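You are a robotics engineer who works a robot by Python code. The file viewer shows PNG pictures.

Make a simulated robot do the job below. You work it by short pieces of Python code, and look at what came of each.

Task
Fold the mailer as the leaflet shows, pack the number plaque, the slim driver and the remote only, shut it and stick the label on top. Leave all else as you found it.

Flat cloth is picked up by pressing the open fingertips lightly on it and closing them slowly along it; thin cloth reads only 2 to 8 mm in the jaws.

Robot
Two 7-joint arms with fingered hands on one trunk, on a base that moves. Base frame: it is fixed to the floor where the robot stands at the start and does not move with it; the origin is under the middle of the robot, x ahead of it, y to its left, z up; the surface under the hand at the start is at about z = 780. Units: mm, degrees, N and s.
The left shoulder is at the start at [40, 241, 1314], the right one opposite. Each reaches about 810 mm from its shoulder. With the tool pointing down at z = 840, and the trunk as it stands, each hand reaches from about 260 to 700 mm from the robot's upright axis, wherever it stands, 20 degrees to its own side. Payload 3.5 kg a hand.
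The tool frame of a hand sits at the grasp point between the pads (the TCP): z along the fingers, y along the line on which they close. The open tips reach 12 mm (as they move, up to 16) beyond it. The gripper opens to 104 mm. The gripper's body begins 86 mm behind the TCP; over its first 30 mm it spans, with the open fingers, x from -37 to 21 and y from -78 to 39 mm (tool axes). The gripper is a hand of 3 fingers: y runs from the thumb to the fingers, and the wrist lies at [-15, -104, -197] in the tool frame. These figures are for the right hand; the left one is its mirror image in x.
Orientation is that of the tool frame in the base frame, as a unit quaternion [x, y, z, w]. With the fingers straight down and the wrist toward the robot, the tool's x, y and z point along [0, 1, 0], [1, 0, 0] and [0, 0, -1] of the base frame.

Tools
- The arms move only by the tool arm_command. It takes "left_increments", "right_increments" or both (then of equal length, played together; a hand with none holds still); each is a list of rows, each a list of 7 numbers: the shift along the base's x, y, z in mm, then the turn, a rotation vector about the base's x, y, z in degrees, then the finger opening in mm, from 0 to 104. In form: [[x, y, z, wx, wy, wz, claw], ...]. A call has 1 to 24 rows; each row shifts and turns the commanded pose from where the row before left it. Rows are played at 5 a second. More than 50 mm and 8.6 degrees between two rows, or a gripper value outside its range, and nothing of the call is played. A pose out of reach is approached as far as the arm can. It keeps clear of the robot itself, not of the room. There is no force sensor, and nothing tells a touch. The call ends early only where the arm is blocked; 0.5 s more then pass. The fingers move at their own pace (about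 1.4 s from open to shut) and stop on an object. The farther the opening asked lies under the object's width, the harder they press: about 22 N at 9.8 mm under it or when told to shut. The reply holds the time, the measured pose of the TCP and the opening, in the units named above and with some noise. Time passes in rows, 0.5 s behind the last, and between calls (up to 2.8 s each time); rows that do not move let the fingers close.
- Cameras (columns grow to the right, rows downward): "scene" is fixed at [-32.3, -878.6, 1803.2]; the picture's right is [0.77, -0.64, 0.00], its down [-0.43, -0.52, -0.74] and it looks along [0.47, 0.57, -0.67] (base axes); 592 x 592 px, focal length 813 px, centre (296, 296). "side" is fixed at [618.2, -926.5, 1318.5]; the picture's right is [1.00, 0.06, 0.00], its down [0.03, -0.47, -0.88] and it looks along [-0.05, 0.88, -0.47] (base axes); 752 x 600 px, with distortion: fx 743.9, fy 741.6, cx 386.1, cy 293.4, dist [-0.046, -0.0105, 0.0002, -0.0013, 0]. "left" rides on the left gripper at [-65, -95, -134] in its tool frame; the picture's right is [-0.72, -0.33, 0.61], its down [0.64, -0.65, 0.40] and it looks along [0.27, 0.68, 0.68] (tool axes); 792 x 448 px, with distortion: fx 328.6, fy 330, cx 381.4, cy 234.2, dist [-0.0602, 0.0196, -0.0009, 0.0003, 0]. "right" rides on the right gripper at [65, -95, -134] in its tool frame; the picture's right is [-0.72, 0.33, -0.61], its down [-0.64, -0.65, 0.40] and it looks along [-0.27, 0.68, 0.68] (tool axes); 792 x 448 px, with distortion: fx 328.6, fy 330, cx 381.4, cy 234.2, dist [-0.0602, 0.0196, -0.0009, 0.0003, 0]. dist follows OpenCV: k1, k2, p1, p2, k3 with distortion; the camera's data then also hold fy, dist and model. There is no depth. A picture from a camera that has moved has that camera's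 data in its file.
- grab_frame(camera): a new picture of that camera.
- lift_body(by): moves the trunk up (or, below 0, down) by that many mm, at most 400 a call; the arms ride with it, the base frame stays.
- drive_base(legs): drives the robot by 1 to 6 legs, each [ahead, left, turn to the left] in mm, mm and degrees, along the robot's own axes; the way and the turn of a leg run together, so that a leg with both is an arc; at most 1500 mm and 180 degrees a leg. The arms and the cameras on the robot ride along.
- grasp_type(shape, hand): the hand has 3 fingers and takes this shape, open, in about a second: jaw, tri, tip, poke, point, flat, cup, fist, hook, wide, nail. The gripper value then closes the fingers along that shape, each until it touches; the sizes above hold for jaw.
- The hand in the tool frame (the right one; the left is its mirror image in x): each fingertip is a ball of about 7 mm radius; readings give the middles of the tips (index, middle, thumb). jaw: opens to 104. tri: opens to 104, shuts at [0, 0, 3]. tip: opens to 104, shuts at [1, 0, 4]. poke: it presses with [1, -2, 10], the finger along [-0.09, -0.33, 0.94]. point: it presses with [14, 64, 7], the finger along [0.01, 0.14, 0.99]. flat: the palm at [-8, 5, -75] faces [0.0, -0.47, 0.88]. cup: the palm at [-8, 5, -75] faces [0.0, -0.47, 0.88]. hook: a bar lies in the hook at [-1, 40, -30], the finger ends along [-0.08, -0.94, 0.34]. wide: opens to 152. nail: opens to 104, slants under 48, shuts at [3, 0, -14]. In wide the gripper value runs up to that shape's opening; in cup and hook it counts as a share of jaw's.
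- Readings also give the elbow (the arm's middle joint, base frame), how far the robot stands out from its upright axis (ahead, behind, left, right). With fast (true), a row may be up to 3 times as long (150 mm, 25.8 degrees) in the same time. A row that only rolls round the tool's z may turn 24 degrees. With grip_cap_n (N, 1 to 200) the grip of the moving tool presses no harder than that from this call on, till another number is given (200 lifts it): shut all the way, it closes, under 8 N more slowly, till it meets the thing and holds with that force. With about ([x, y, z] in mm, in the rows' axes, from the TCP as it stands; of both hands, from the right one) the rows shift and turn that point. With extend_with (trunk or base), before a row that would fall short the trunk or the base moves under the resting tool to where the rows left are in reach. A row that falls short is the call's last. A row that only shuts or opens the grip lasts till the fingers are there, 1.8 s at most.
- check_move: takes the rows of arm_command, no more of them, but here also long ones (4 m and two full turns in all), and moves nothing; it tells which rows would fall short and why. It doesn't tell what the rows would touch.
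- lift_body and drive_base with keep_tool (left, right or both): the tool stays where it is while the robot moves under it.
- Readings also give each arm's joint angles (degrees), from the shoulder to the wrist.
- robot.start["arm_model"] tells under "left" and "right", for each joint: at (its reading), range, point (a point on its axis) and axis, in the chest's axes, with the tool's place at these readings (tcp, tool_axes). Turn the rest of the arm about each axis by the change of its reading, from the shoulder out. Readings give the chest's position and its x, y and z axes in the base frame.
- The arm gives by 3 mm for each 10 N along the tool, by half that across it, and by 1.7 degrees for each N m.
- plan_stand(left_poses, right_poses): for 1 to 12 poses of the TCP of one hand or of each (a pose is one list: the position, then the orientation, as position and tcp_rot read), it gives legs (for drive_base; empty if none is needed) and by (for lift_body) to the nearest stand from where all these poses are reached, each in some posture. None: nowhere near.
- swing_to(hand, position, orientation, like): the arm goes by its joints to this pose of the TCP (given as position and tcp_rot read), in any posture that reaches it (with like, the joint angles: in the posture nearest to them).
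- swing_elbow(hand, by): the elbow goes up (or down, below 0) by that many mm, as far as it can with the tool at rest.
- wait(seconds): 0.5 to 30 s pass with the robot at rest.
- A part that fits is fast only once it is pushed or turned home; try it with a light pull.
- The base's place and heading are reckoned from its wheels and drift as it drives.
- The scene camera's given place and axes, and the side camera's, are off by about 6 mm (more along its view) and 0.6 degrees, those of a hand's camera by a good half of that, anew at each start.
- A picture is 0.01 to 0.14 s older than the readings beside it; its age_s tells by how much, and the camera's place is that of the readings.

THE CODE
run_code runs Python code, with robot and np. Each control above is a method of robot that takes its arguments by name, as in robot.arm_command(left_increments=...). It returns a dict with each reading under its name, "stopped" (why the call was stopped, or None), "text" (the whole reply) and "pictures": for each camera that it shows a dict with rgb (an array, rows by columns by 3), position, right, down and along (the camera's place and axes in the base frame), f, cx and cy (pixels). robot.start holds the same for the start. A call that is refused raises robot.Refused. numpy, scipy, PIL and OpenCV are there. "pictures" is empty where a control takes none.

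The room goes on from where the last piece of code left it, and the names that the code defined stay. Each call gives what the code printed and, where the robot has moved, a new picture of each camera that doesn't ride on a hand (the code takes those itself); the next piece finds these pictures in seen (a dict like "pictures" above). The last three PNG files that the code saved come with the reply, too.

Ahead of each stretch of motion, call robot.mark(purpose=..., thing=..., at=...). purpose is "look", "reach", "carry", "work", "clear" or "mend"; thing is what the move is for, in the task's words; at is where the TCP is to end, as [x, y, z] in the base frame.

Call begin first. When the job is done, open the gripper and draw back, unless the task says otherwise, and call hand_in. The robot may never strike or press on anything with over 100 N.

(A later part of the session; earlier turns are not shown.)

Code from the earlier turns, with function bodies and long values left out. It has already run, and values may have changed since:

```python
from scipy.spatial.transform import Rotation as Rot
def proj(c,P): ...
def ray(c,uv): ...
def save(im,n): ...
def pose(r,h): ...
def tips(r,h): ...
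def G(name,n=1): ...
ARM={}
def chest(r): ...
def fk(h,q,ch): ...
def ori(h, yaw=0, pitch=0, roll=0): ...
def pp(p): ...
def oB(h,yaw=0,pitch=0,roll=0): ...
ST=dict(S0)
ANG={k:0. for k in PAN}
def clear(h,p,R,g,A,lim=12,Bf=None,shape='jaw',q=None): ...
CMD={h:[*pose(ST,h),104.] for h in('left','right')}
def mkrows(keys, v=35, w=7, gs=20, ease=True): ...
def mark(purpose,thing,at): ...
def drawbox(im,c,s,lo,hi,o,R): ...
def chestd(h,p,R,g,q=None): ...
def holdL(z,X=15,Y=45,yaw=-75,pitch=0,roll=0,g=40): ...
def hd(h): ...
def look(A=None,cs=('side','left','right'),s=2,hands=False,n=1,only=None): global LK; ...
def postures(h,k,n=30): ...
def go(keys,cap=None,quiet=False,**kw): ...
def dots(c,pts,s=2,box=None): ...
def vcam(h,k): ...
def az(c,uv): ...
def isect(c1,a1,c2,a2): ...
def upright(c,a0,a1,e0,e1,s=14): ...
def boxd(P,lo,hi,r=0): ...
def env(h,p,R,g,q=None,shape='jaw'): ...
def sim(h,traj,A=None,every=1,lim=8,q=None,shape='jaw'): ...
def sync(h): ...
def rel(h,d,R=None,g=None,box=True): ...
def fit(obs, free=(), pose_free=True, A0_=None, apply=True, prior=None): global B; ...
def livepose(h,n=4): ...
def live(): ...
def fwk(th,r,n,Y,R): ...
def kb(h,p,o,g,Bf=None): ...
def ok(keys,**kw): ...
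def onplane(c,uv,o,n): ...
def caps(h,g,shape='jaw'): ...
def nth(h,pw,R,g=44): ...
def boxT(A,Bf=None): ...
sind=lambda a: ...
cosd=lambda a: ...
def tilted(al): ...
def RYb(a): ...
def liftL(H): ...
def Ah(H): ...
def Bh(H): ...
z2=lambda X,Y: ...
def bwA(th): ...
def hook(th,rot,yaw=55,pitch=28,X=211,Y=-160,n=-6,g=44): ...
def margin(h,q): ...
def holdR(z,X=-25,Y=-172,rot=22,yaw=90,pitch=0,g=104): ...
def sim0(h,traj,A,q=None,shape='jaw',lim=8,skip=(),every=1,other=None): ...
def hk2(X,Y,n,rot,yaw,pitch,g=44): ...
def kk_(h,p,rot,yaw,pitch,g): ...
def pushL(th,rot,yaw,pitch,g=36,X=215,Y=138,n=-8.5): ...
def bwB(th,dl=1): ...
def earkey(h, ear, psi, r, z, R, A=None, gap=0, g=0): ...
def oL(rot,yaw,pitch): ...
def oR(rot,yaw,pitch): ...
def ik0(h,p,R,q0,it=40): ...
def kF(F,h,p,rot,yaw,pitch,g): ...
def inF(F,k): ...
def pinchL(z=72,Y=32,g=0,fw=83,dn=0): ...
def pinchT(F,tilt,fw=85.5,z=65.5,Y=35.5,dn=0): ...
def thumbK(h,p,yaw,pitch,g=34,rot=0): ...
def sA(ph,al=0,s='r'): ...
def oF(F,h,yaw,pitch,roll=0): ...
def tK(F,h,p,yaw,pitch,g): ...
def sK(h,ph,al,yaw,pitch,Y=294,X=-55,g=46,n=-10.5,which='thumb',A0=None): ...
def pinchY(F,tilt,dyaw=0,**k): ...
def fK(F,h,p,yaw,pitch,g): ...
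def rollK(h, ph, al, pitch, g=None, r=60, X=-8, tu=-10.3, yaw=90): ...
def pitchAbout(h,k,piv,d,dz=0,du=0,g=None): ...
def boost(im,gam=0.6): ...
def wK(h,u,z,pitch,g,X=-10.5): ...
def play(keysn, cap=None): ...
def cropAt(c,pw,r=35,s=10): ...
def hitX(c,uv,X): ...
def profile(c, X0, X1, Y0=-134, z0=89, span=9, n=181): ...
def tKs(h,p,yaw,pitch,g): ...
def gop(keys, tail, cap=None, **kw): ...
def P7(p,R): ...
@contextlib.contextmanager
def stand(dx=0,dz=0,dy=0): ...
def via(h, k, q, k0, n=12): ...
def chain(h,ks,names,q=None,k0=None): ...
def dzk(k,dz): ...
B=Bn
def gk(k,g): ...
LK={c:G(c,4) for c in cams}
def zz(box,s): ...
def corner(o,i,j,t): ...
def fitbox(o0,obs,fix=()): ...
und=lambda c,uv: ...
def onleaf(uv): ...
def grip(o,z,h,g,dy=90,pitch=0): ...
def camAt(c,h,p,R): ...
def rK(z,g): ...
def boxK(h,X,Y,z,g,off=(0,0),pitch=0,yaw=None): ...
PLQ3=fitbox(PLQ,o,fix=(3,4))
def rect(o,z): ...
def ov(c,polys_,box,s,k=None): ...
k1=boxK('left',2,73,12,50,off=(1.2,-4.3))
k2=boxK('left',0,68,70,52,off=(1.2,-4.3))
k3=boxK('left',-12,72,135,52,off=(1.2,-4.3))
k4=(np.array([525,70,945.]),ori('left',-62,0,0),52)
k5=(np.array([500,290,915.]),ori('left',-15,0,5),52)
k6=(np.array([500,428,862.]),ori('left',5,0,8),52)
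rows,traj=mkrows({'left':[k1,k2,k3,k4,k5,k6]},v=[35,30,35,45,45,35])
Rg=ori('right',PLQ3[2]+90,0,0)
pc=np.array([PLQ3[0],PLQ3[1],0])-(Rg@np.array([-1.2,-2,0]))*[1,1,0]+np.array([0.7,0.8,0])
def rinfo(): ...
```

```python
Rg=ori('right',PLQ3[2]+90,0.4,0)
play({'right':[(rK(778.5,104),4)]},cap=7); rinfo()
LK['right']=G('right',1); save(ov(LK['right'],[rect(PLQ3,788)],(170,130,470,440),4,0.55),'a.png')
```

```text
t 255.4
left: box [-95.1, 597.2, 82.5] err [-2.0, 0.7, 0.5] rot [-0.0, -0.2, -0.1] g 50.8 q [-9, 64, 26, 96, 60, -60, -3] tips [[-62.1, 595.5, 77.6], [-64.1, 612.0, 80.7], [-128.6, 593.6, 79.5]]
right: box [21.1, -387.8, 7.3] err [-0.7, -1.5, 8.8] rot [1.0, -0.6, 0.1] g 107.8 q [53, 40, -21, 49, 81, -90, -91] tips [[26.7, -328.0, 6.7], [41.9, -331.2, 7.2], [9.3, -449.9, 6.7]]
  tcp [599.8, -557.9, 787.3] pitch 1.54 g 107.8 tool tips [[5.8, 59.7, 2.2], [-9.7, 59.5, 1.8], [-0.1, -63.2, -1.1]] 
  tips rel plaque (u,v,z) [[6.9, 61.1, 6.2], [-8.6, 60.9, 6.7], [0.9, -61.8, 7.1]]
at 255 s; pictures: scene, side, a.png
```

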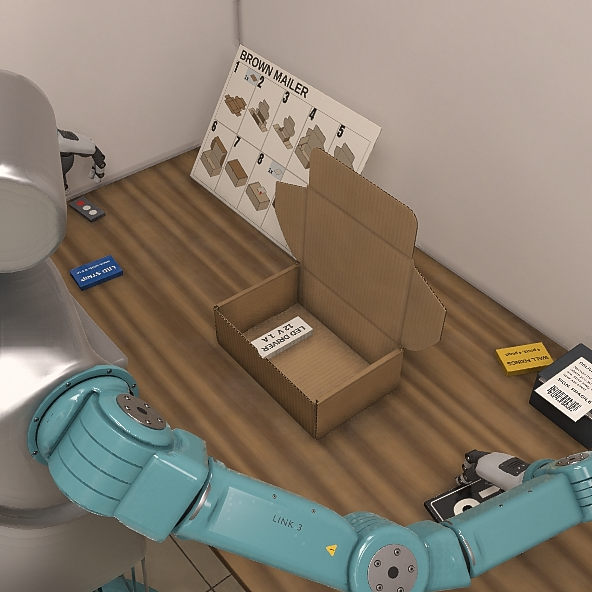

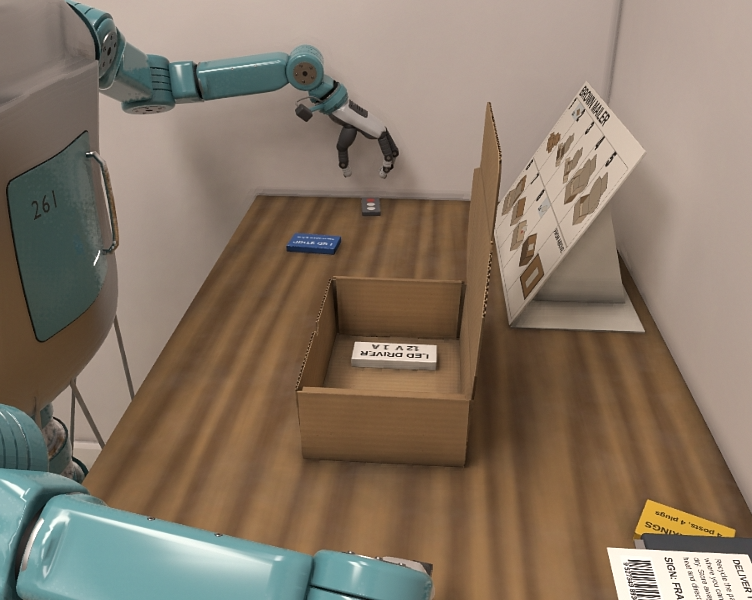

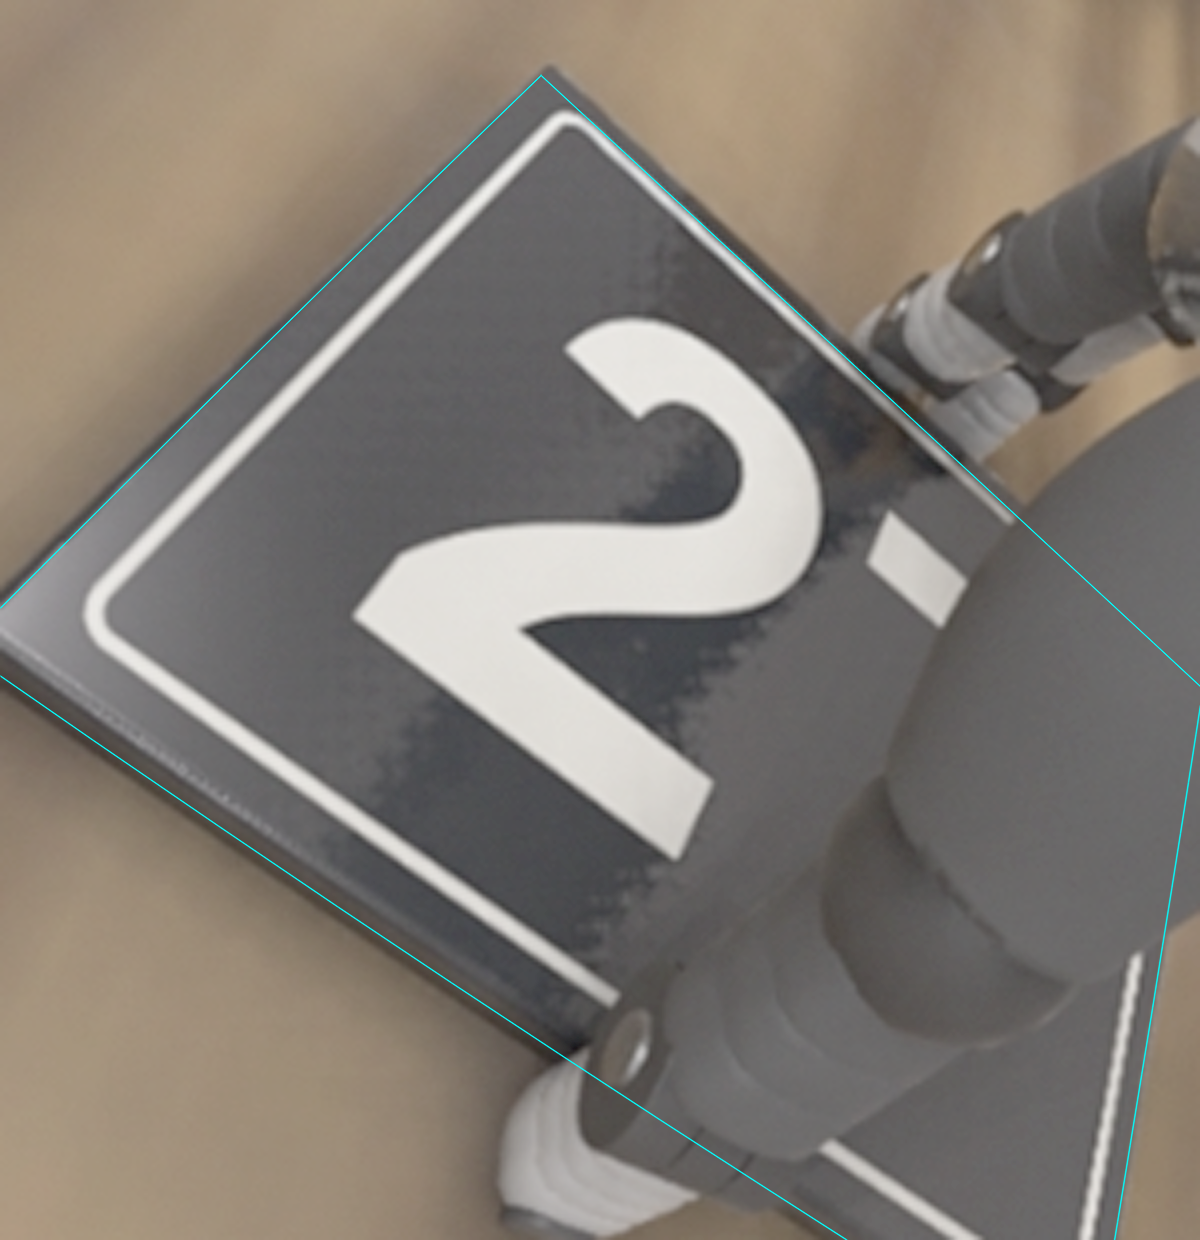

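```python
play({'right':[(rK(778.5,100),2),(rK(790,100),4),(rK(796,100),2)]},cap=200); rinfo()
c1=G('right',1); save(ov(c1,[rect(PLQ3,788)],(170,130,470,440),4,0.55),'a.png')
```

```text
t 257.5
left: box [-94.3, 597.0, 82.4] err [-1.3, 0.5, 0.4] rot [0.1, -0.2, -0.1] g 50.8 q [-9, 64, 26, 96, 60, -60, -2] tips [[-61.4, 595.4, 77.5], [-63.4, 611.8, 80.6], [-127.9, 593.4, 79.4]]
right: box [21.9, -389.9, 18.3] err [0.1, -3.6, 2.3] rot [0.4, -0.2, -0.0] g 96.2 q [53, 41, -20, 52, 81, -91, -88] tips [[26.3, -336.7, 14.4], [43.6, -335.0, 16.0], [11.6, -444.8, 14.5]]
  tcp [600.6, -560.0, 798.3] pitch 0.82 g 96.2 tool tips [[5.9, 53.0, 4.6], [-10.8, 57.9, 3.2], [-0.3, -55.9, 3.0]] 
  tips rel plaque (u,v,z) [[5.7, 52.6, 14.1], [-11.0, 57.5, 15.6], [-0.4, -56.3, 14.9]]
at 257 s; pictures: scene, side, a.png
```

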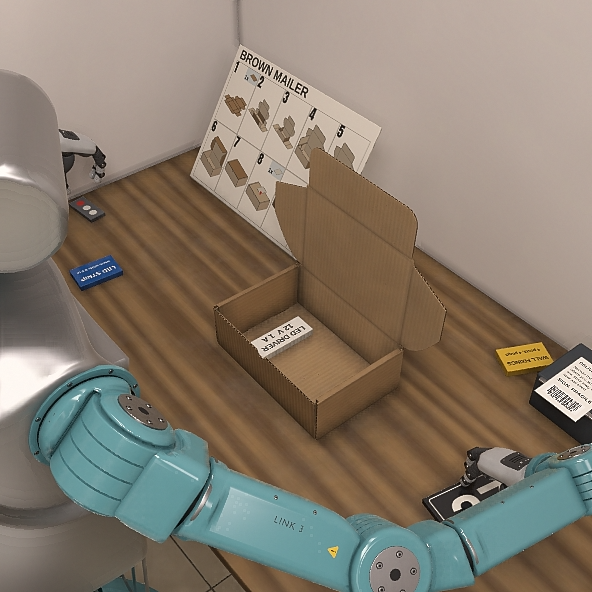

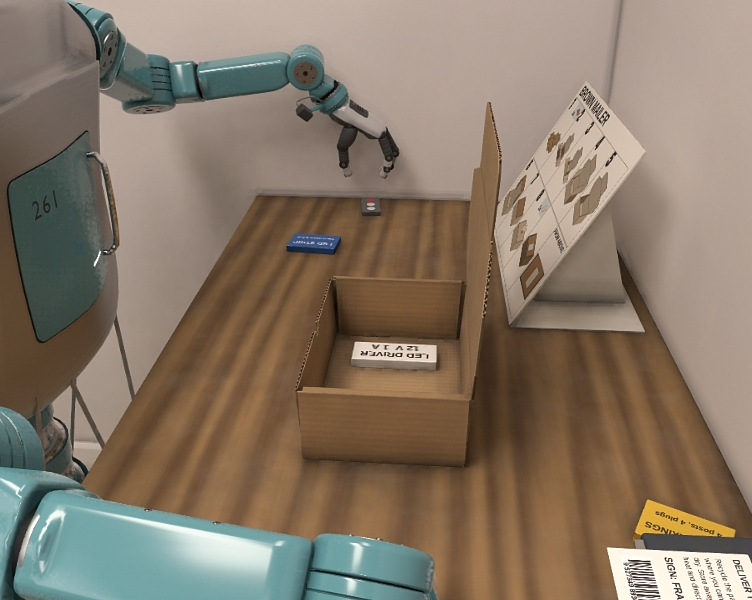

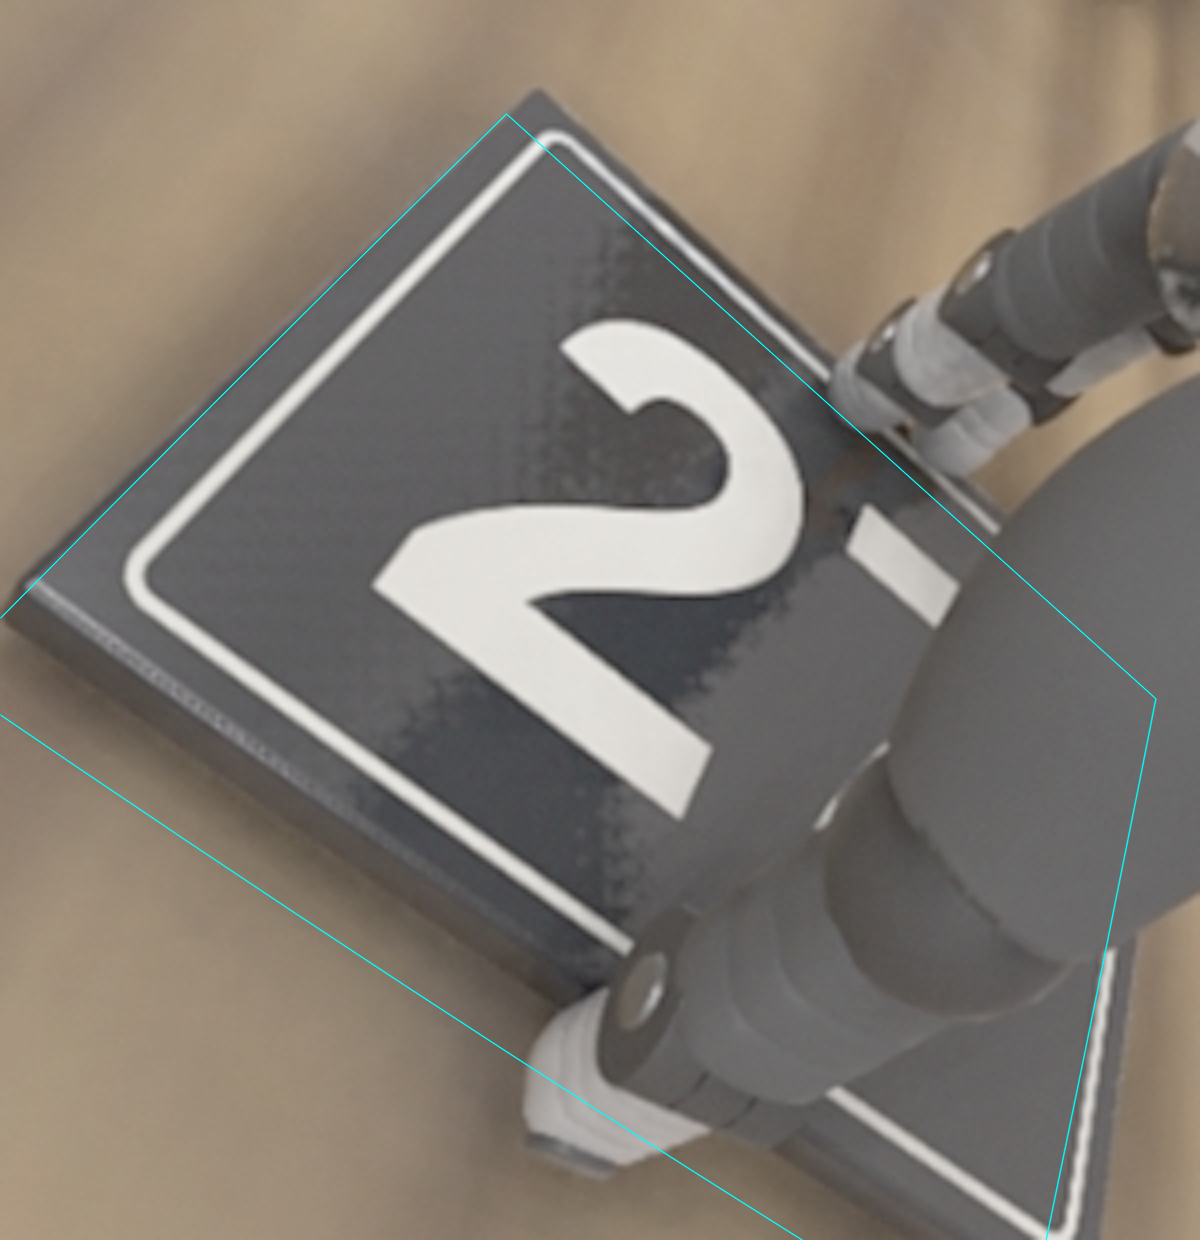

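```python
cp=LK['right']  # while pressed
c2=G('right',3)
save(ov(cp,[],(360,150,480,260),10,0.6),'a.png')
save(ov(c2,[],(360,150,480,260),10,0.6),'b.png')
save(ov(c2,[],(130,130,480,448),4,0.6),'c.png')
print(ST['right_fingertips'])
```

```text
[[5.9, 53.0, 4.6], [-10.8, 57.9, 3.2], [-0.3, -55.9, 3.0]]
at 257 s; pictures: a.png, b.png, c.png
```

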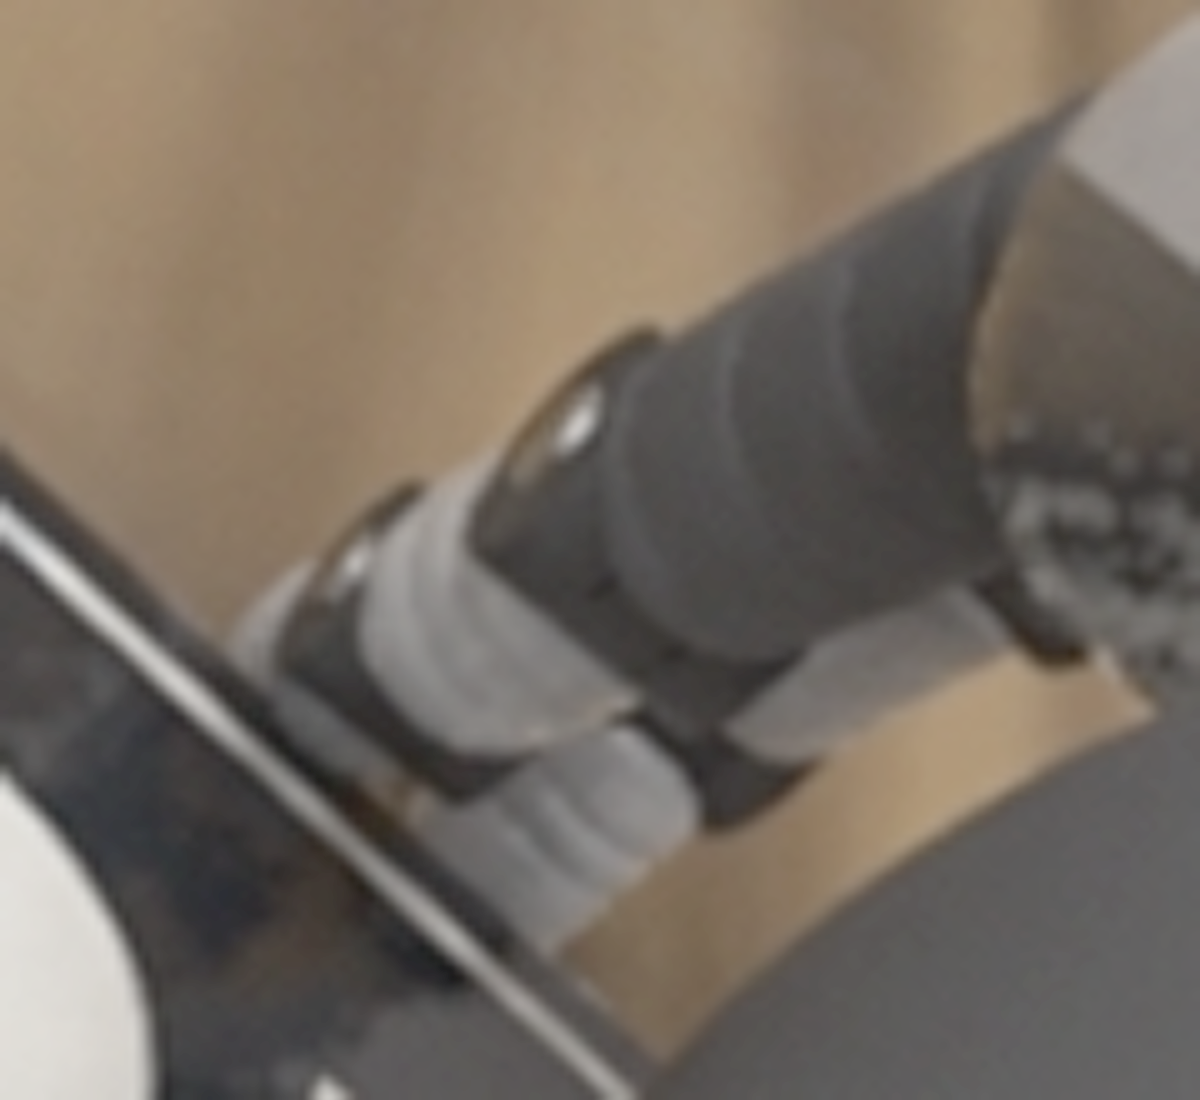

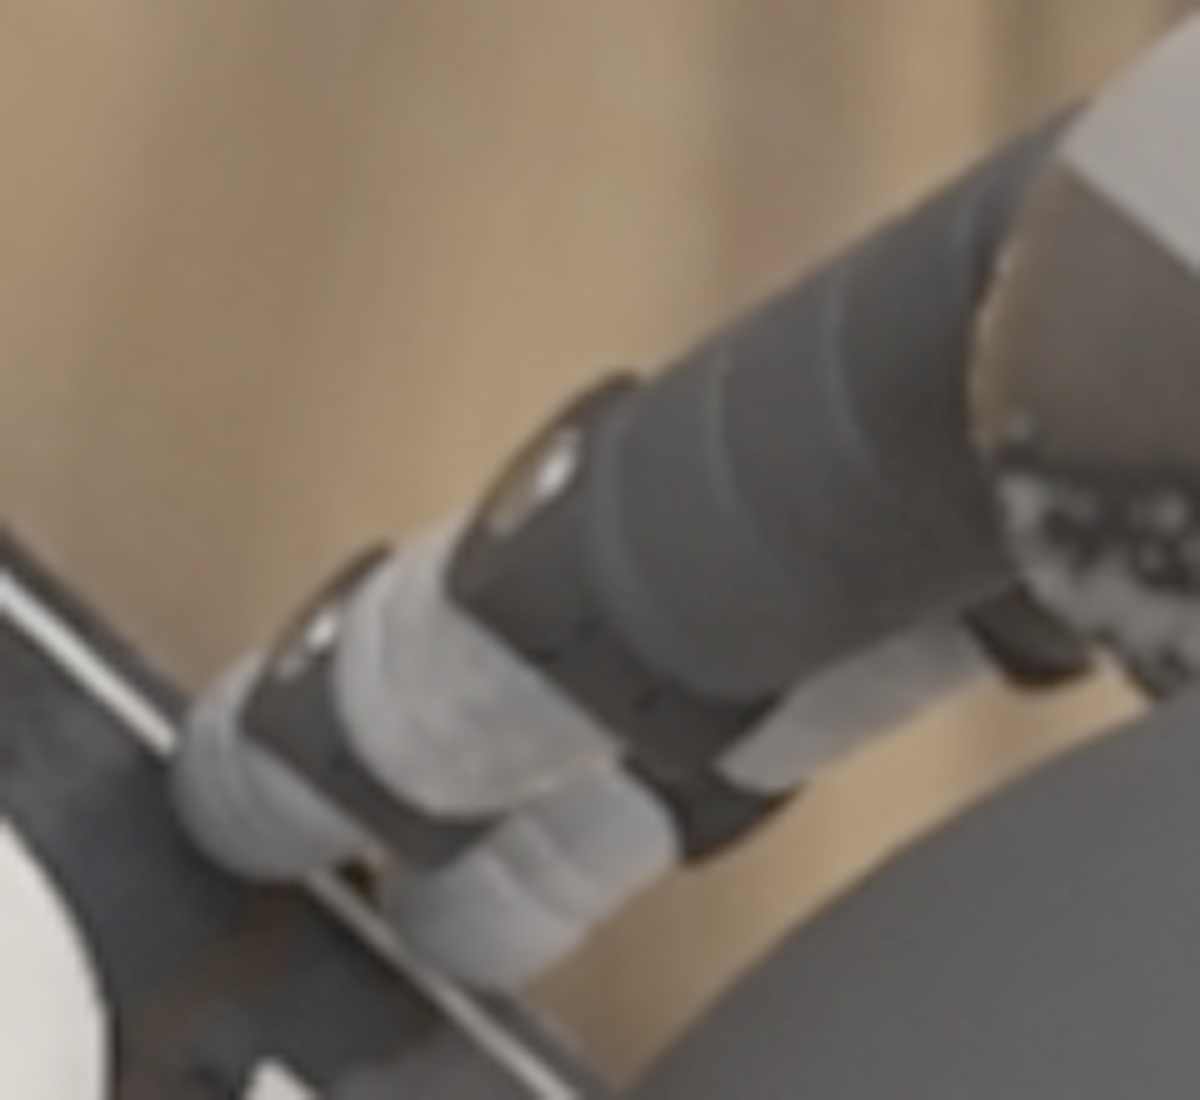

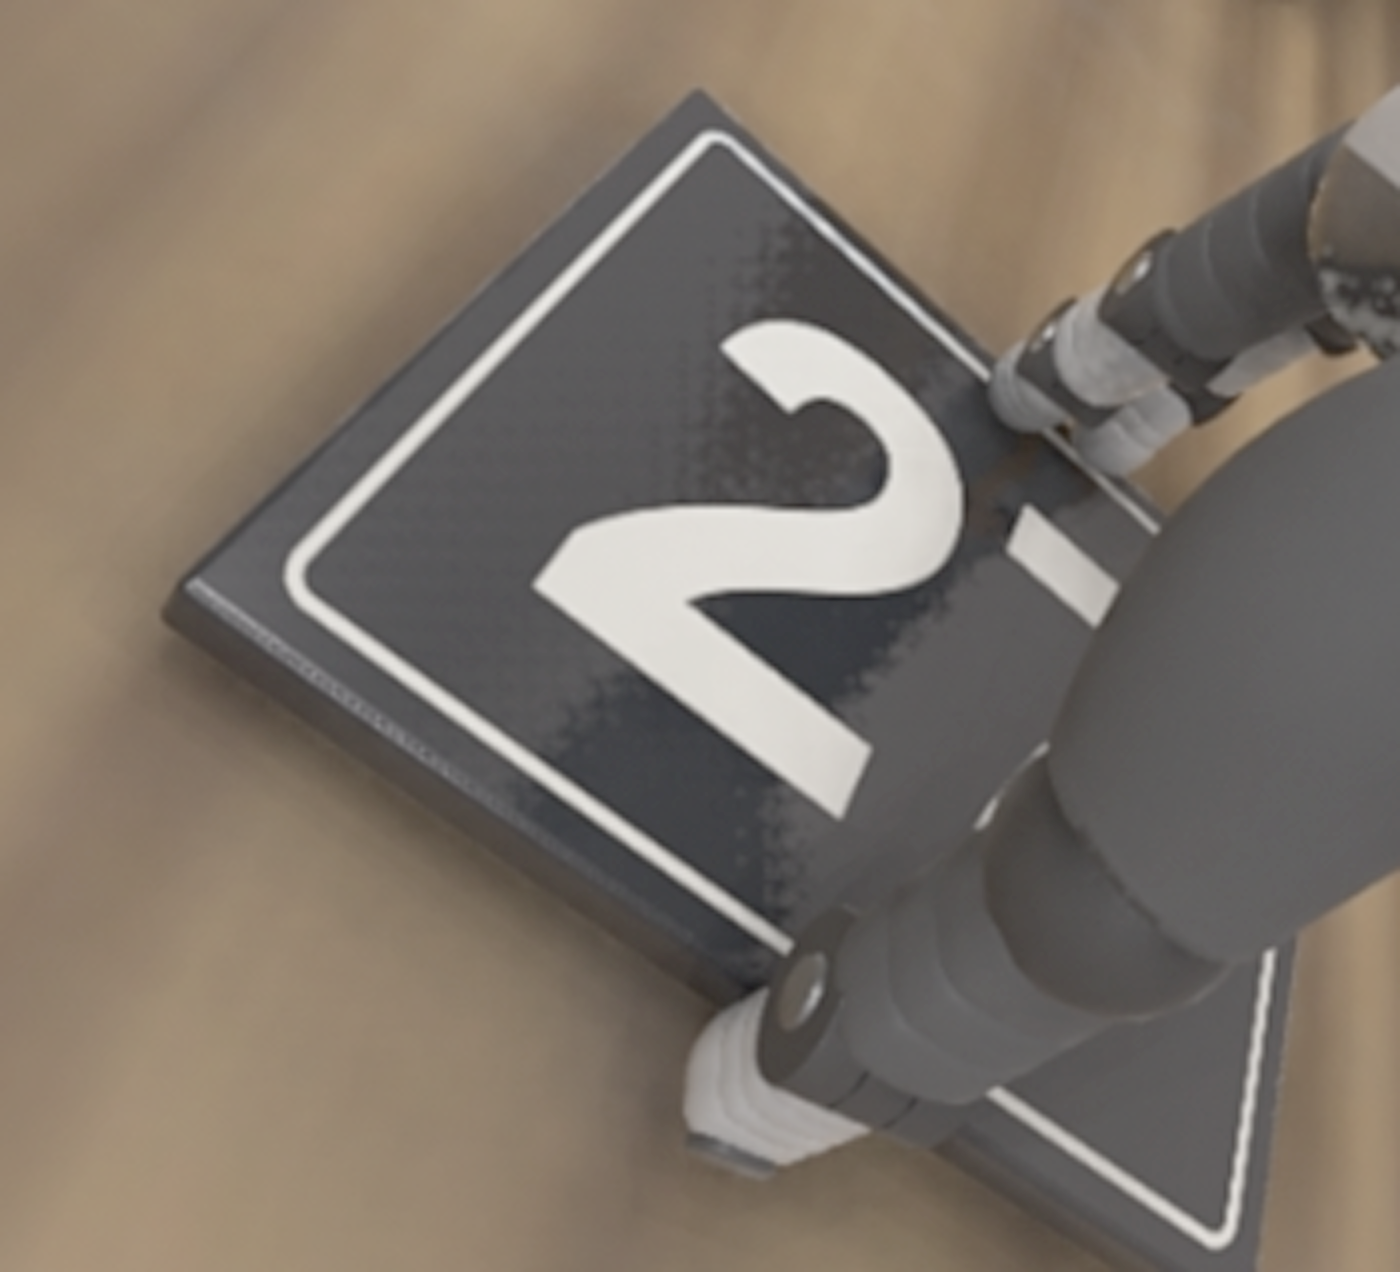

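```python
from scipy.optimize import least_squares
p,R=pose(ST,'right')
def ontool(c,uv,x,p,R):
    d=ray(c,uv) ; d=d[1] if isinstance(d,tuple) else d
    o=(c['position']-p)@R; d=d@R; return o+d*(x-o[0])/d[0]
f=zz((360,150,480,260),10)
for nm,uv in[('pip',(535,480)),('dip',(310,645))]: print(nm,pp(ontool(c2,f(*uv),14.5,p,R)))
print('tip uv',(proj(c2,tips(ST,'right'))-[360,150]+.5)*10)
f4=zz((130,130,480,448),4)
print('thumb ip',pp(ontool(c2,f4(800,990),9,p,R)))
# plaque pose from the white frame corners + top corners
obs=[((1,1),f4(698,88)),((-1,1),None)]
def plq(x,pts):
    Rr=Rot.from_euler('zyx',[x[3],x[4],x[5]],degrees=True).as_matrix(); return x[:3]+np.array(pts,float)@(Rot.from_euler('z',x[3],degrees=True)*Rot.from_euler('xy',[x[4],x[5]],degrees=True)).as_matrix().T
P=[(-75.2,54.5,0),(-75.2,-54.5,0),(-75.2,-54.5,-8)]; U=[f4(698,88),f4(192,575),f4(163,618)]
lines=[((-75.2,-54.5,0),(75.2,-54.5,0),f4(600,875)),((75.2,-54.5,0),(75.2,54.5,0),f4(1275,1100)),((75.2,-54.5,0),(75.2,54.5,0),f4(1257,1240)),((-75.2,54.5,0),(75.2,54.5,0),f4(990,355)),((-75.2,54.5,0),(75.2,54.5,0),f4(1165,510))]
def res(x):
    r=list((proj(c2,plq(x,P))-np.array(U)).ravel())
    for a,b,uv in lines:
        q=proj(c2,plq(x,np.array(a)+(np.array(b)-a)*np.linspace(0,1,200)[:,None])); r.append(np.nanmin(np.linalg.norm(q-uv,axis=1)))
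    return r
s=least_squares(res,[600,-559,792,-11.8,-3,0]); print(pp(s.x),pp(s.fun))
Q=plq(s.x,[(-75,-54.5,0),(75,-54.5,0),(75,54.5,0),(-75,54.5,0)]); print(pp(Q))
Rp=(Rot.from_euler('z',s.x[3],degrees=True)*Rot.from_euler('xy',s.x[4:6],degrees=True)).as_matrix()
print('tips in plaque top frame',pp((tips(ST,'right')-s.x[:3])@Rp))
```

```text
pip [14.5, 47.0, -34.0]
dip [14.5, 46.2, -15.1]
tip uv [[ 243.69516694  807.03598623]
 [ 461.00690079  914.00327272]
 [-453.0807806  2545.02191287]]
thumb ip [9.0, -51.4, -20.2]
[602.6, -551.8, 793.5, -11.9, -4.4, -0.1] [0.0, -0.3, -1.1, 1.6, 1.2, -1.4, 0.4, 0.4, 0.5, 0.4, 0.8]
[[517.9, -589.5, 797.6], [664.7, -620.5, 797.8], [687.2, -514.1, 789.5], [540.4, -483.1, 789.3]]
tips in plaque top frame [[-6.2, 44.4, 4.3], [10.5, 49.2, 6.2], [0.2, -64.2, -3.9]]
at 257 s; pictures: none, as the robot has not moved
```

```python
def iks(h,p,R,seeds=12,q0=None,rng=np.random.default_rng(0)):
    out=[]; m=ARM[h]; base=np.array(ST[h+'_joint angles'] if q0 is None else q0,float)
    for i in range(seeds):
        s=base+(rng.normal(0,1,7)*[25,25,40,20,50,25,70] if i else 0)
        q,e=ik0(h,p,R,np.clip(s,m['rng'][:,0],m['rng'][:,1]),it=120)
        if e<1: out.append(q)
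    return out
def marg(h,q): m=ARM[h]['rng']; return np.minimum(q-m[:,0],m[:,1]-q).min()
print(ARM['right']['rng'].tolist())
for yaw in(-90,-110):
  for pit in(-50,-60,-70):
    for x in(330,380,450):
        p=np.array([x,-757,784.]);R=ori('right',yaw,pit,0); S=iks('right',p,R,8)
        S=sorted(S,key=lambda q:-marg('right',q))
        print(yaw,pit,x,[ (np.round(q).astype(int).tolist(),np.round(fk('right',q,chest(ST))[2][3]).astype(int).tolist()) for q in S[:2]])
```

```text
[[-66.0, 170.0], [-23.0, 147.0], [-147.0, 147.0], [2.0, 144.0], [-164.0, 164.0], [-115.0, 115.0], [-172.0, 172.0]]
-90 -50 330 [([-30, 65, 34, 75, 85, -84, 60], [90, -688, 1056]), ([-28, 64, 35, 75, 82, -86, 60], [89, -686, 1049])]
-90 -50 380 [([24, 89, -51, 67, 118, -63, 56], [167, -709, 1138]), ([55, 89, -83, 67, 119, -63, 56], [168, -709, 1140])]
-90 -50 450 [([29, 65, -11, 50, 77, -89, 58], [213, -678, 1042]), ([28, 63, -7, 50, 73, -90, 58], [214, -675, 1036])]
-90 -60 330 [([-19, 70, 20, 59, 98, -87, 50], [121, -694, 1063]), ([1, 90, -39, 59, 138, -67, 39], [162, -709, 1139])]
-90 -60 380 [([9, 68, 1, 50, 90, -91, 50], [171, -688, 1047]), ([9, 68, 1, 50, 90, -91, 50], [171, -687, 1046])]
-90 -60 450 [([65, 47, 80, 14, -40, -97, 26], [298, -647, 1058]), ([55, 54, 6, 14, 43, -97, 35], [290, -651, 1057])]
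-90 -70 330 [([22, 77, -45, 37, 129, -87, 33], [181, -697, 1078]), ([9, 67, 0, 37, 97, -98, 38], [170, -686, 1043])]
-90 -70 380 []
-90 -70 450 []
-110 -50 330 [([-13, 108, -49, 81, 164, -38, 48], [187, -701, 1218]), ([167, 72, 131, 81, 164, -38, 48], [187, -701, 1218])]
-110 -50 380 [([-8, 53, 36, 75, 65, -96, 78], [116, -659, 992]), ([0, 47, 41, 75, 54, -104, 74], [133, -641, 966])]
-110 -50 450 [([13, 75, -15, 62, 95, -74, 82], [176, -697, 1076]), ([12, 73, -10, 62, 91, -77, 82], [174, -694, 1066])]
-110 -60 330 [([-31, 61, 38, 69, 93, -84, 70], [75, -681, 1044]), ([105, 101, -135, 69, -49, 62, -120], [108, -708, 1136])]
-110 -60 380 [([6, 48, 43, 63, 57, -106, 66], [151, -644, 970])]
-110 -60 450 [([19, 63, 2, 48, 84, -89, 70], [194, -676, 1029]), ([20, 61, 6, 48, 79, -91, 70], [196, -673, 1023])]
-110 -70 330 [([-11, 55, 39, 54, 84, -99, 60], [109, -666, 1004]), ([-3, 50, 47, 54, 69, -107, 58], [124, -652, 981])]
-110 -70 380 [([0, 76, -15, 46, 128, -79, 55], [157, -699, 1075]), ([9, 53, 35, 47, 69, -104, 59], [165, -660, 992])]
-110 -70 450 [([43, 62, -26, 20, 100, -91, 53], [248, -668, 1045]), ([41, 60, -15, 20, 89, -93, 53], [248, -666, 1042])]
at 257 s; pictures: none, as the robot has not moved
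```

```python
def show(h,k,A=None,shape='jaw',n=10):
    S=sorted(iks(h,k[0],k[1],n),key=lambda q:-marg(h,q))
    if not S: print('   none'); return
    q=S[0]; print('  ',np.round(q).astype(int).tolist(),'elb',np.round(fk(h,q,chest(ST))[2][3]).astype(int).tolist(),env(h,*k,q=q,shape=shape),clear(h,*k,A or ANG,lim=10,q=q,shape=shape))
for nm,yaw,pit,X,Y,z in[('hi',90,-20,-25,-150,195),('hi',90,-35,-25,-130,190),('hi',90,-45,-25,-100,180),('land',90,-35,0,-60,78),('low',90,-35,0,-25,20),('low',90,-45,0,-25,20),('low',90,-15,0,-20,16),
   ('hi',-90,-45,-25,-150,180),('land',-90,-40,0,0,78),('low',-90,-35,0,-40,20),('low',-90,-20,0,-40,20),('low',-90,-35,0,-8,20)]:
    print(nm,yaw,pit,X,Y,z); show('right',(B.w([X,Y,z]),oB('right',yaw,pit,0),6))
```

```text
hi 90 -20 -25 -150 195
   [75, 28, -47, 95, 78, -107, -32] elb [402, -529, 1064] {} {}
hi 90 -35 -25 -130 190
   [104, 25, -90, 89, 95, -90, -25] elb [426, -510, 1181] {} {}
hi 90 -45 -25 -100 180
   [119, 10, -117, 81, 111, -79, -25] elb [429, -431, 1250] {} {}
land 90 -35 0 -60 78
   [79, 8, -71, 70, 66, -95, -32] elb [427, -422, 1060] {} {}
low 90 -35 0 -25 20
   [84, 1, -93, 58, 79, -78, -31] elb [432, -385, 1078] {} {'base:index': 0.7, 'base:middle': 0.7, 'table:index': 3.7, 'table:middle': 3.7}
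low 90 -45 0 -25 20
   [82, -8, -90, 46, 72, -86, -33] elb [422, -338, 1071] {} {'base:index': -0.2, 'base:middle': -0.2, 'table:index': 2.8, 'table:middle': 2.8}
low 90 -15 0 -20 16
   [82, 15, -90, 70, 89, -62, -36] elb [427, -454, 1069] {} {'base:thumb': 4.7, 'base:index': -0.7, 'base:middle': -0.8, 'table:thumb': 7.7, 'table:index': 2.3, 'table:middle': 2.2}
hi -90 -45 -25 -150 180
   [67, 34, -42, 105, 73, -115, 146] elb [372, -562, 1037] {} {}
land -90 -40 0 0 78
   [76, 14, -72, 82, 67, -95, 154] elb [420, -452, 1049] {} {'lid:cam': 9.0, 'tuck:cam': 9.4}
low -90 -35 0 -40 20
   [61, 12, -57, 80, 47, -103, 144] elb [385, -445, 983] {} {'base:index': 0.7, 'base:middle': 0.7, 'lid:cam': 6.5, 'efr:palm': 6.2, 'efr:middle': 8.2, 'ebr:palm': 6.3, 'sr:palm': 9.7, 'pr:palm': 6.3, 'ir:palm': 2.7, 'ir:index': 8.4, 'ir:middle': 4.7, 'table:index': 3.7, 'table:middle': 3.7}
low -90 -20 0 -40 20
   [62, 2, -57, 71, 32, -115, 141] elb [389, -390, 986] {} {'base:thumb': 9.7, 'base:index': 2.6, 'base:middle': 2.5, 'lid:cam': 6.2, 'table:index': 5.6, 'table:middle': 5.5}
low -90 -35 0 -8 20
   [48, -7, -31, 76, 13, -113, 125] elb [345, -354, 942] {} {'base:index': 0.7, 'base:middle': 0.7, 'lid:cam': 6.5, 'table:index': 3.7, 'table:middle': 3.7}
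at 257 s; pictures: none, as the robot has not moved
```

```python
def pK(cx,cy,yaw,z,g,pitch=0.4):
    R=ori('right',yaw+90,pitch,0); return (np.array([cx,cy,z])-(R@np.array([-1.2,-2,0]))*[1,1,0]+np.array([0.7,0.8,0]),R,g)
v=np.array([0.204,0.979]); C4=PLQ3[:2]+5*v
ka=(rK(791.5,100)[0],ori('right',78.2,4.9,0),100)
kb=pK(*C4,-11.8,791.5,119,4.0); kc=pK(*C4,-11.8,787,120); kd=pK(*C4,-11.8,786,103)
ke=pK(385,-688,0,786,103)
sv=list(CMD['right']); CMD['right']=list(kd)
rows,traj=mkrows({'right':[ke]},v=24); q=sim0('right',traj['right'],ANG,every=2,skip=('table',))
CMD['right']=sv
for cam in('scene','side'):
    print(cam,pp(proj(LK[cam],np.array([[266,-750,780],[400,-750,780],[600,-750,780],[266,-600,780]],float))))
```

```text
1 [11, -389, 6] [50, 41, -20, 55, 82, -90, -88] 0 elb [313, -599, 998] {} {} 
3 [-27, -413, 6] [42, 47, -17, 62, 86, -91, -89] 0 elb [278, -623, 995] {} {} 
5 [-66, -438, 6] [33, 53, -12, 68, 90, -92, -92] 0 elb [244, -643, 998] {} {} 
7 [-104, -462, 6] [24, 58, -8, 72, 95, -92, -96] 0 elb [212, -660, 1007] {} {} 
9 [-142, -486, 6] [13, 62, -2, 74, 99, -92, -101] 0 elb [181, -674, 1020] {} {} 
11 [-181, -511, 6] [1, 66, 6, 75, 103, -92, -107] 0 elb [154, -684, 1035] {} {} 
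12 [-192, -518, 6] [-3, 67, 9, 75, 104, -92, -109] 0 elb [146, -686, 1040] {} {} 
scene [[419.9, 796.5], [498.8, 716.1], [599.1, 613.7], [331.1, 688.7]]
side [[-162.7, 898.5], [35.3, 932.3], [365.8, 966.9], [-44.8, 692.5]]
at 257 s; pictures: none, as the robot has not moved
```

```python
mark('mend','number plaque',kd[0])
play({'right':[(ka,2),(kb,2),(kc,2),(kd,3)]},cap=7); rinfo()
LK['right']=G('right',1); save(ov(LK['right'],[rect([*C4,-11.8,150.5,109.1],788)],(130,130,480,448),4,0.55),'a.png')
```

```text
t 260.3
left: box [-96.1, 596.7, 82.6] err [-3.1, 0.2, 0.6] rot [-0.0, -0.2, -0.1] g 50.8 q [-9, 64, 26, 96, 60, -60, -2] tips [[-63.2, 595.0, 77.7], [-65.1, 611.4, 80.8], [-129.7, 593.1, 79.6]]
right: box [24.0, -384.7, 14.8] err [1.2, -3.4, 8.8] rot [1.9, -0.7, 0.1] g 105.1 q [53, 40, -20, 50, 82, -90, -90] tips [[29.7, -327.2, 14.0], [47.3, -324.3, 14.3], [12.4, -442.9, 10.2]]
  tcp [602.7, -554.9, 794.8] pitch 2.45 g 105.1 tool tips [[5.2, 57.5, 3.2], [-11.5, 63.7, 3.3], [0.4, -59.4, 2.1]] 
  tips rel plaque (u,v,z) [[4.1, 62.6, 13.6], [-12.6, 68.8, 13.8], [-0.9, -54.3, 10.5]]
at 260 s; pictures: scene, side, a.png
```

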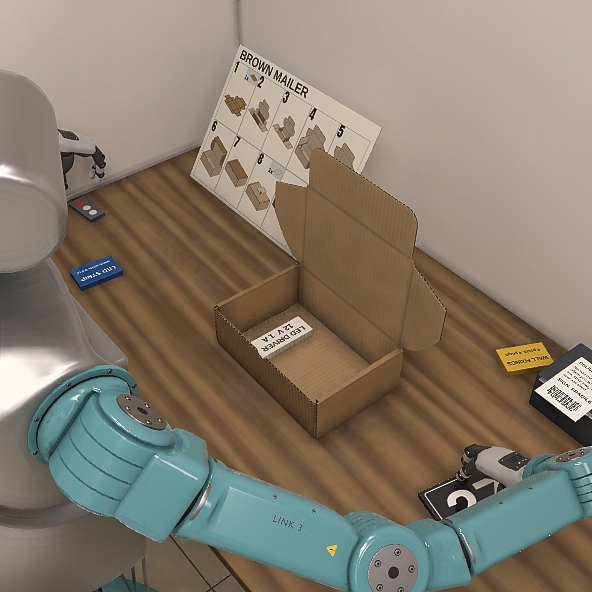

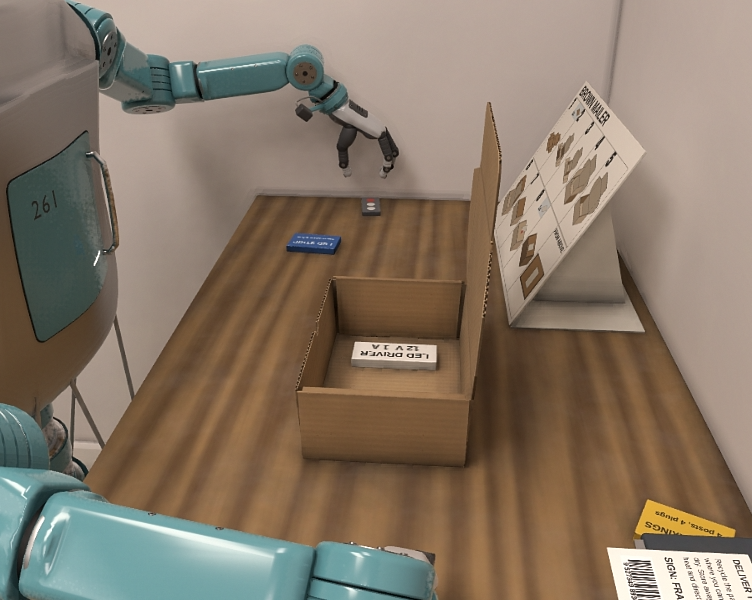

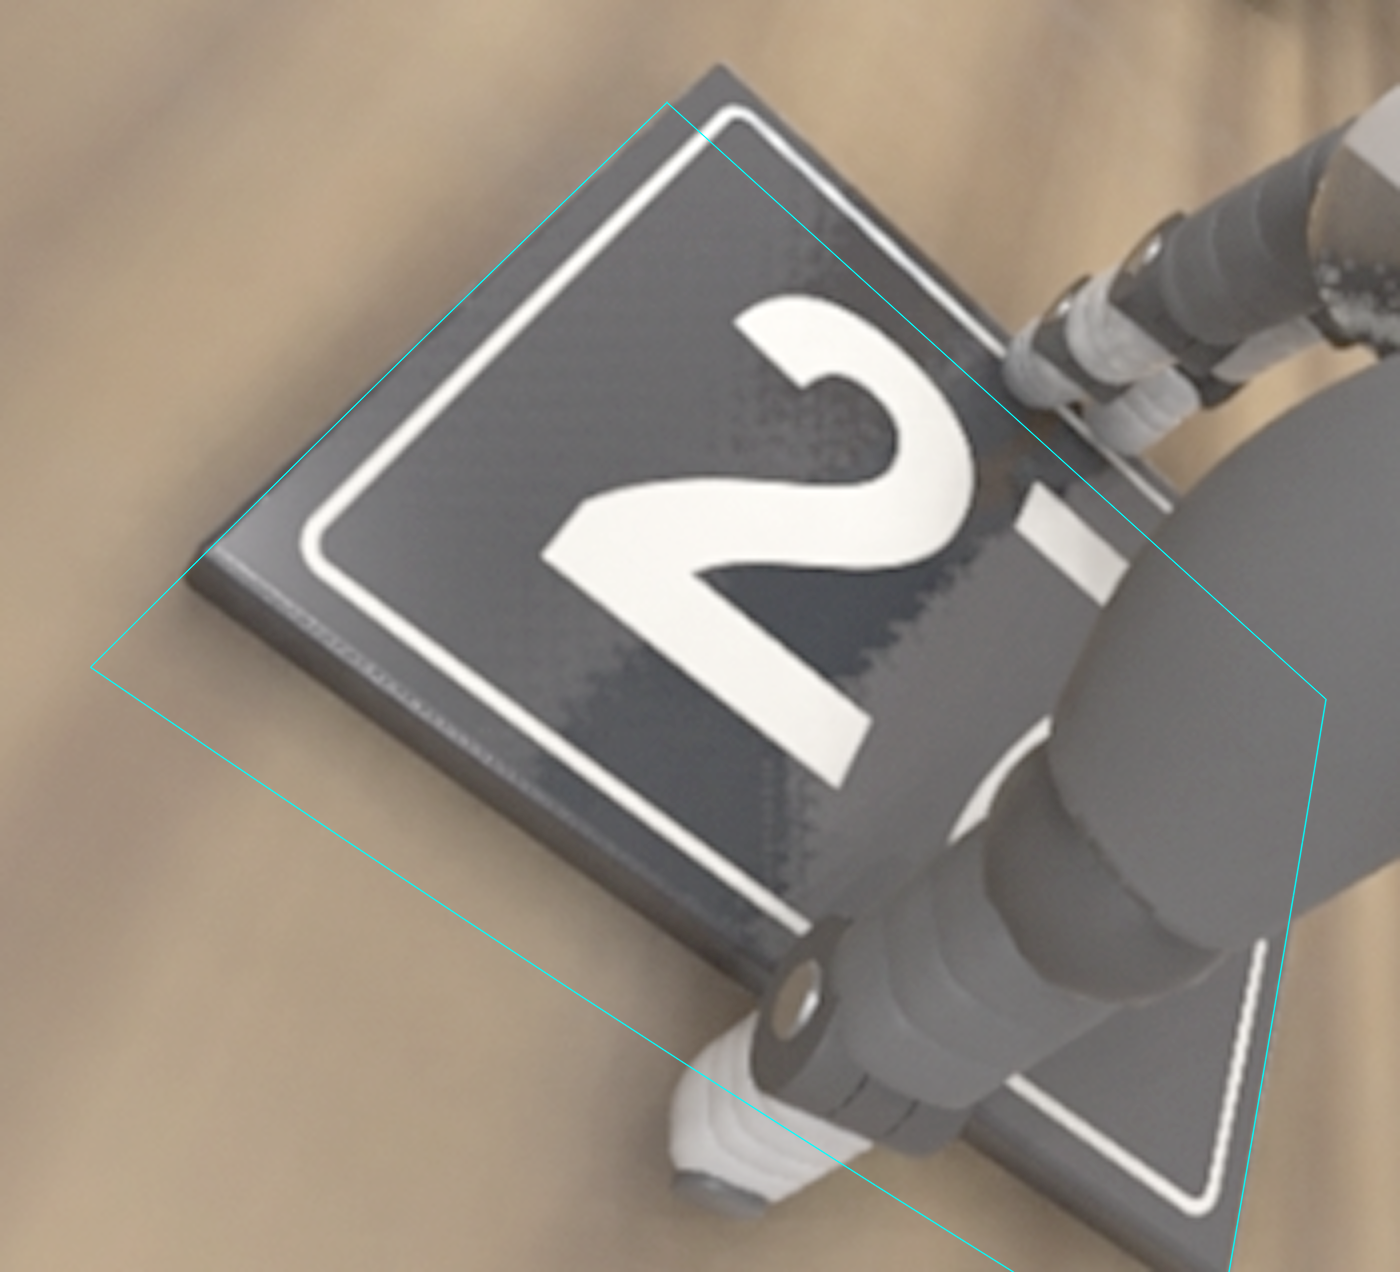

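```python
c=LK['right']
def fitflat(c,pts,lines,x0,z=787.5):
    def W(x,P): return np.r_[x[:2],z]+np.array(P,float)@Rot.from_euler('z',x[2],degrees=True).as_matrix().T
    def res(x):
        r=[]
        for P,uv in pts: r+=list(proj(c,W(x,[P]))[0]-uv)
        for a,b,uv in lines:
            q=proj(c,W(x,np.array(a)+(np.array(b)-a)*np.linspace(0,1,400)[:,None])); r.append(np.nanmin(np.linalg.norm(q-uv,axis=1)))
        return r
    s=least_squares(res,x0); print(pp(s.x),pp(s.fun)); return s.x
x=fitflat(c,[((-75.2,54.5,0),f4(720,63)),((-75.2,-54.5,0),f4(208,540))],[((75.2,-54.5,0),(75.2,54.5,0),f4(1270,1050)),((-75.2,-54.5,0),(75.2,-54.5,0),f4(640,860))],[604,-542,-11.8])
C5=x
def tK_(cx,cy,yaw,z,g=62,pitch=0.4):
    R=ori('right',yaw+90,pitch,0); return (np.array([cx,cy,z])-(R@np.array([-1.5,-4,0]))*[1,1,0]+np.array([0.7,0.8,0]),R,g)
k0=(CMD['right'][0]+[0,-1,16],CMD['right'][1],103)
k1=tK_(*C5,803,70); k2=tK_(*C5,801,62); k3=tK_(*C5,792.5); k4=tK_(385,-686,0,792.5)
mark('work','number plaque',k4[0])
play({'right':[(k0,2),(k1,2),(k2,1),(k3,2)]},cap=200); rinfo()
```

```text
[605.0, -540.2, -12.8] [0.2, 0.0, 0.5, 0.4, 1.5, 0.2]
t 262.2
left: box [-95.9, 596.5, 82.5] err [-2.9, 0.0, 0.5] rot [-0.0, -0.2, -0.1] g 50.8 q [-9, 64, 26, 96, 60, -60, -3] tips [[-63.0, 594.8, 77.6], [-64.9, 611.2, 80.7], [-129.5, 592.9, 79.5]]
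right: box [26.0, -369.6, 20.8] err [-0.1, -4.6, 8.3] rot [-0.9, -0.2, 0.0] g 50.5 q [52, 40, -21, 56, 79, -89, -83] tips [[24.4, -349.9, 19.1], [46.7, -326.3, 16.9], [20.9, -393.3, 17.3]]
  tcp [605.0, -539.8, 800.8] pitch -0.42 g 50.5 tool tips [[5.7, 18.9, 1.5], [-11.2, 46.7, 3.6], [0.2, -24.2, 3.7]] 
  tips rel plaque (u,v,z) [[5.0, 39.2, 18.8], [-12.3, 66.7, 16.5], [0.3, -4.0, 17.3]]
at 262 s; pictures: scene, side
```

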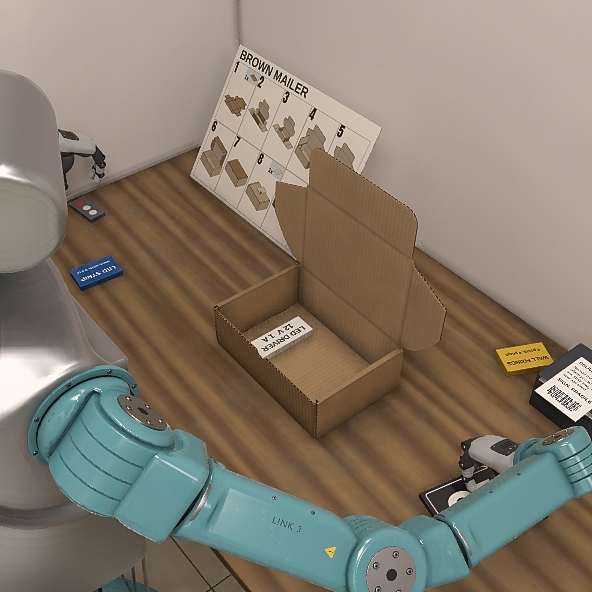

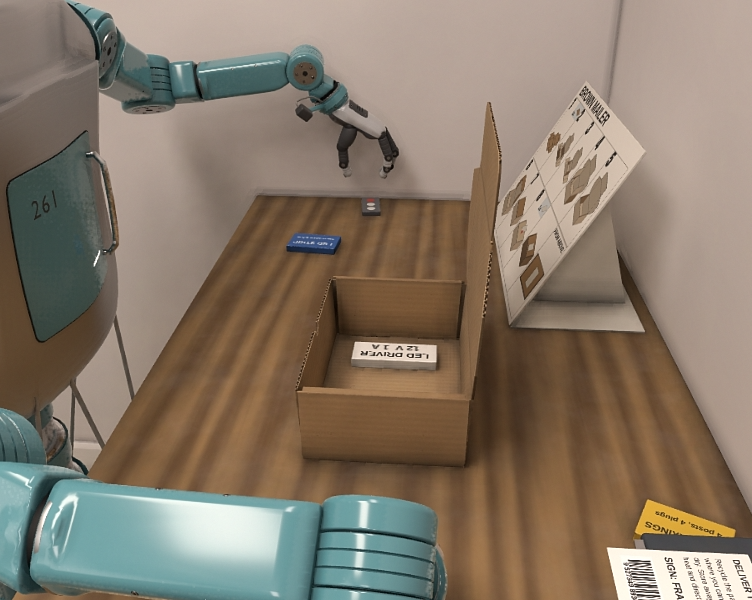

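```python
LK['right']=G('right',2); save(ov(LK['right'],[rect([*C5,150.5,109.1],788)],(130,130,480,448),4,0.55),'a.png')
print(ST['text'])
```

```text
t: 262.2
left_position: [497.1, 428.0, 862.5]
left_tcp_rot: [0.675, 0.735, 0.048, -0.05]
left_gripper_width: 50.8
left_shape: jaw
left_fingertips: [[-5.6, 32.6, 4.3], [11.2, 32.3, 3.5], [-0.7, -33.8, 2.8]]
left_joint angles: [-9.2, 64.2, 25.7, 95.6, 59.6, -59.7, -2.6]
left_elbow: [122.7, 349.6, 1039.0]
right_position: [605.0, -539.8, 800.8]
right_tcp_rot: [0.111, 0.994, -0.004, 0.003]
right_gripper_width: 50.5
right_shape: wide
right_fingertips: [[5.7, 18.9, 1.5], [-11.2, 46.7, 3.6], [0.2, -24.2, 3.7]]
right_joint angles: [51.7, 39.7, -20.8, 56.4, 79.4, -89.4, -83.0]
right_elbow: [322.3, -590.4, 999.0]
right joints allow a turn about the tool's z of: [230.0, -30.0]
trunk travel left (down, up): [-256.0, 498.0]
robot x, y, heading: [62.5, -166.3, 0.1]
stands out: [581.0, 240.0, 621.0, 533.0]
chest position: [118.8, -166.5, 1162.5]
chest axes: [[0.9865, 0.0059, -0.1637], [-0.006, 1.0, -0.0005], [0.1637, 0.0014, 0.9865]]
at 262 s; pictures: a.png
```

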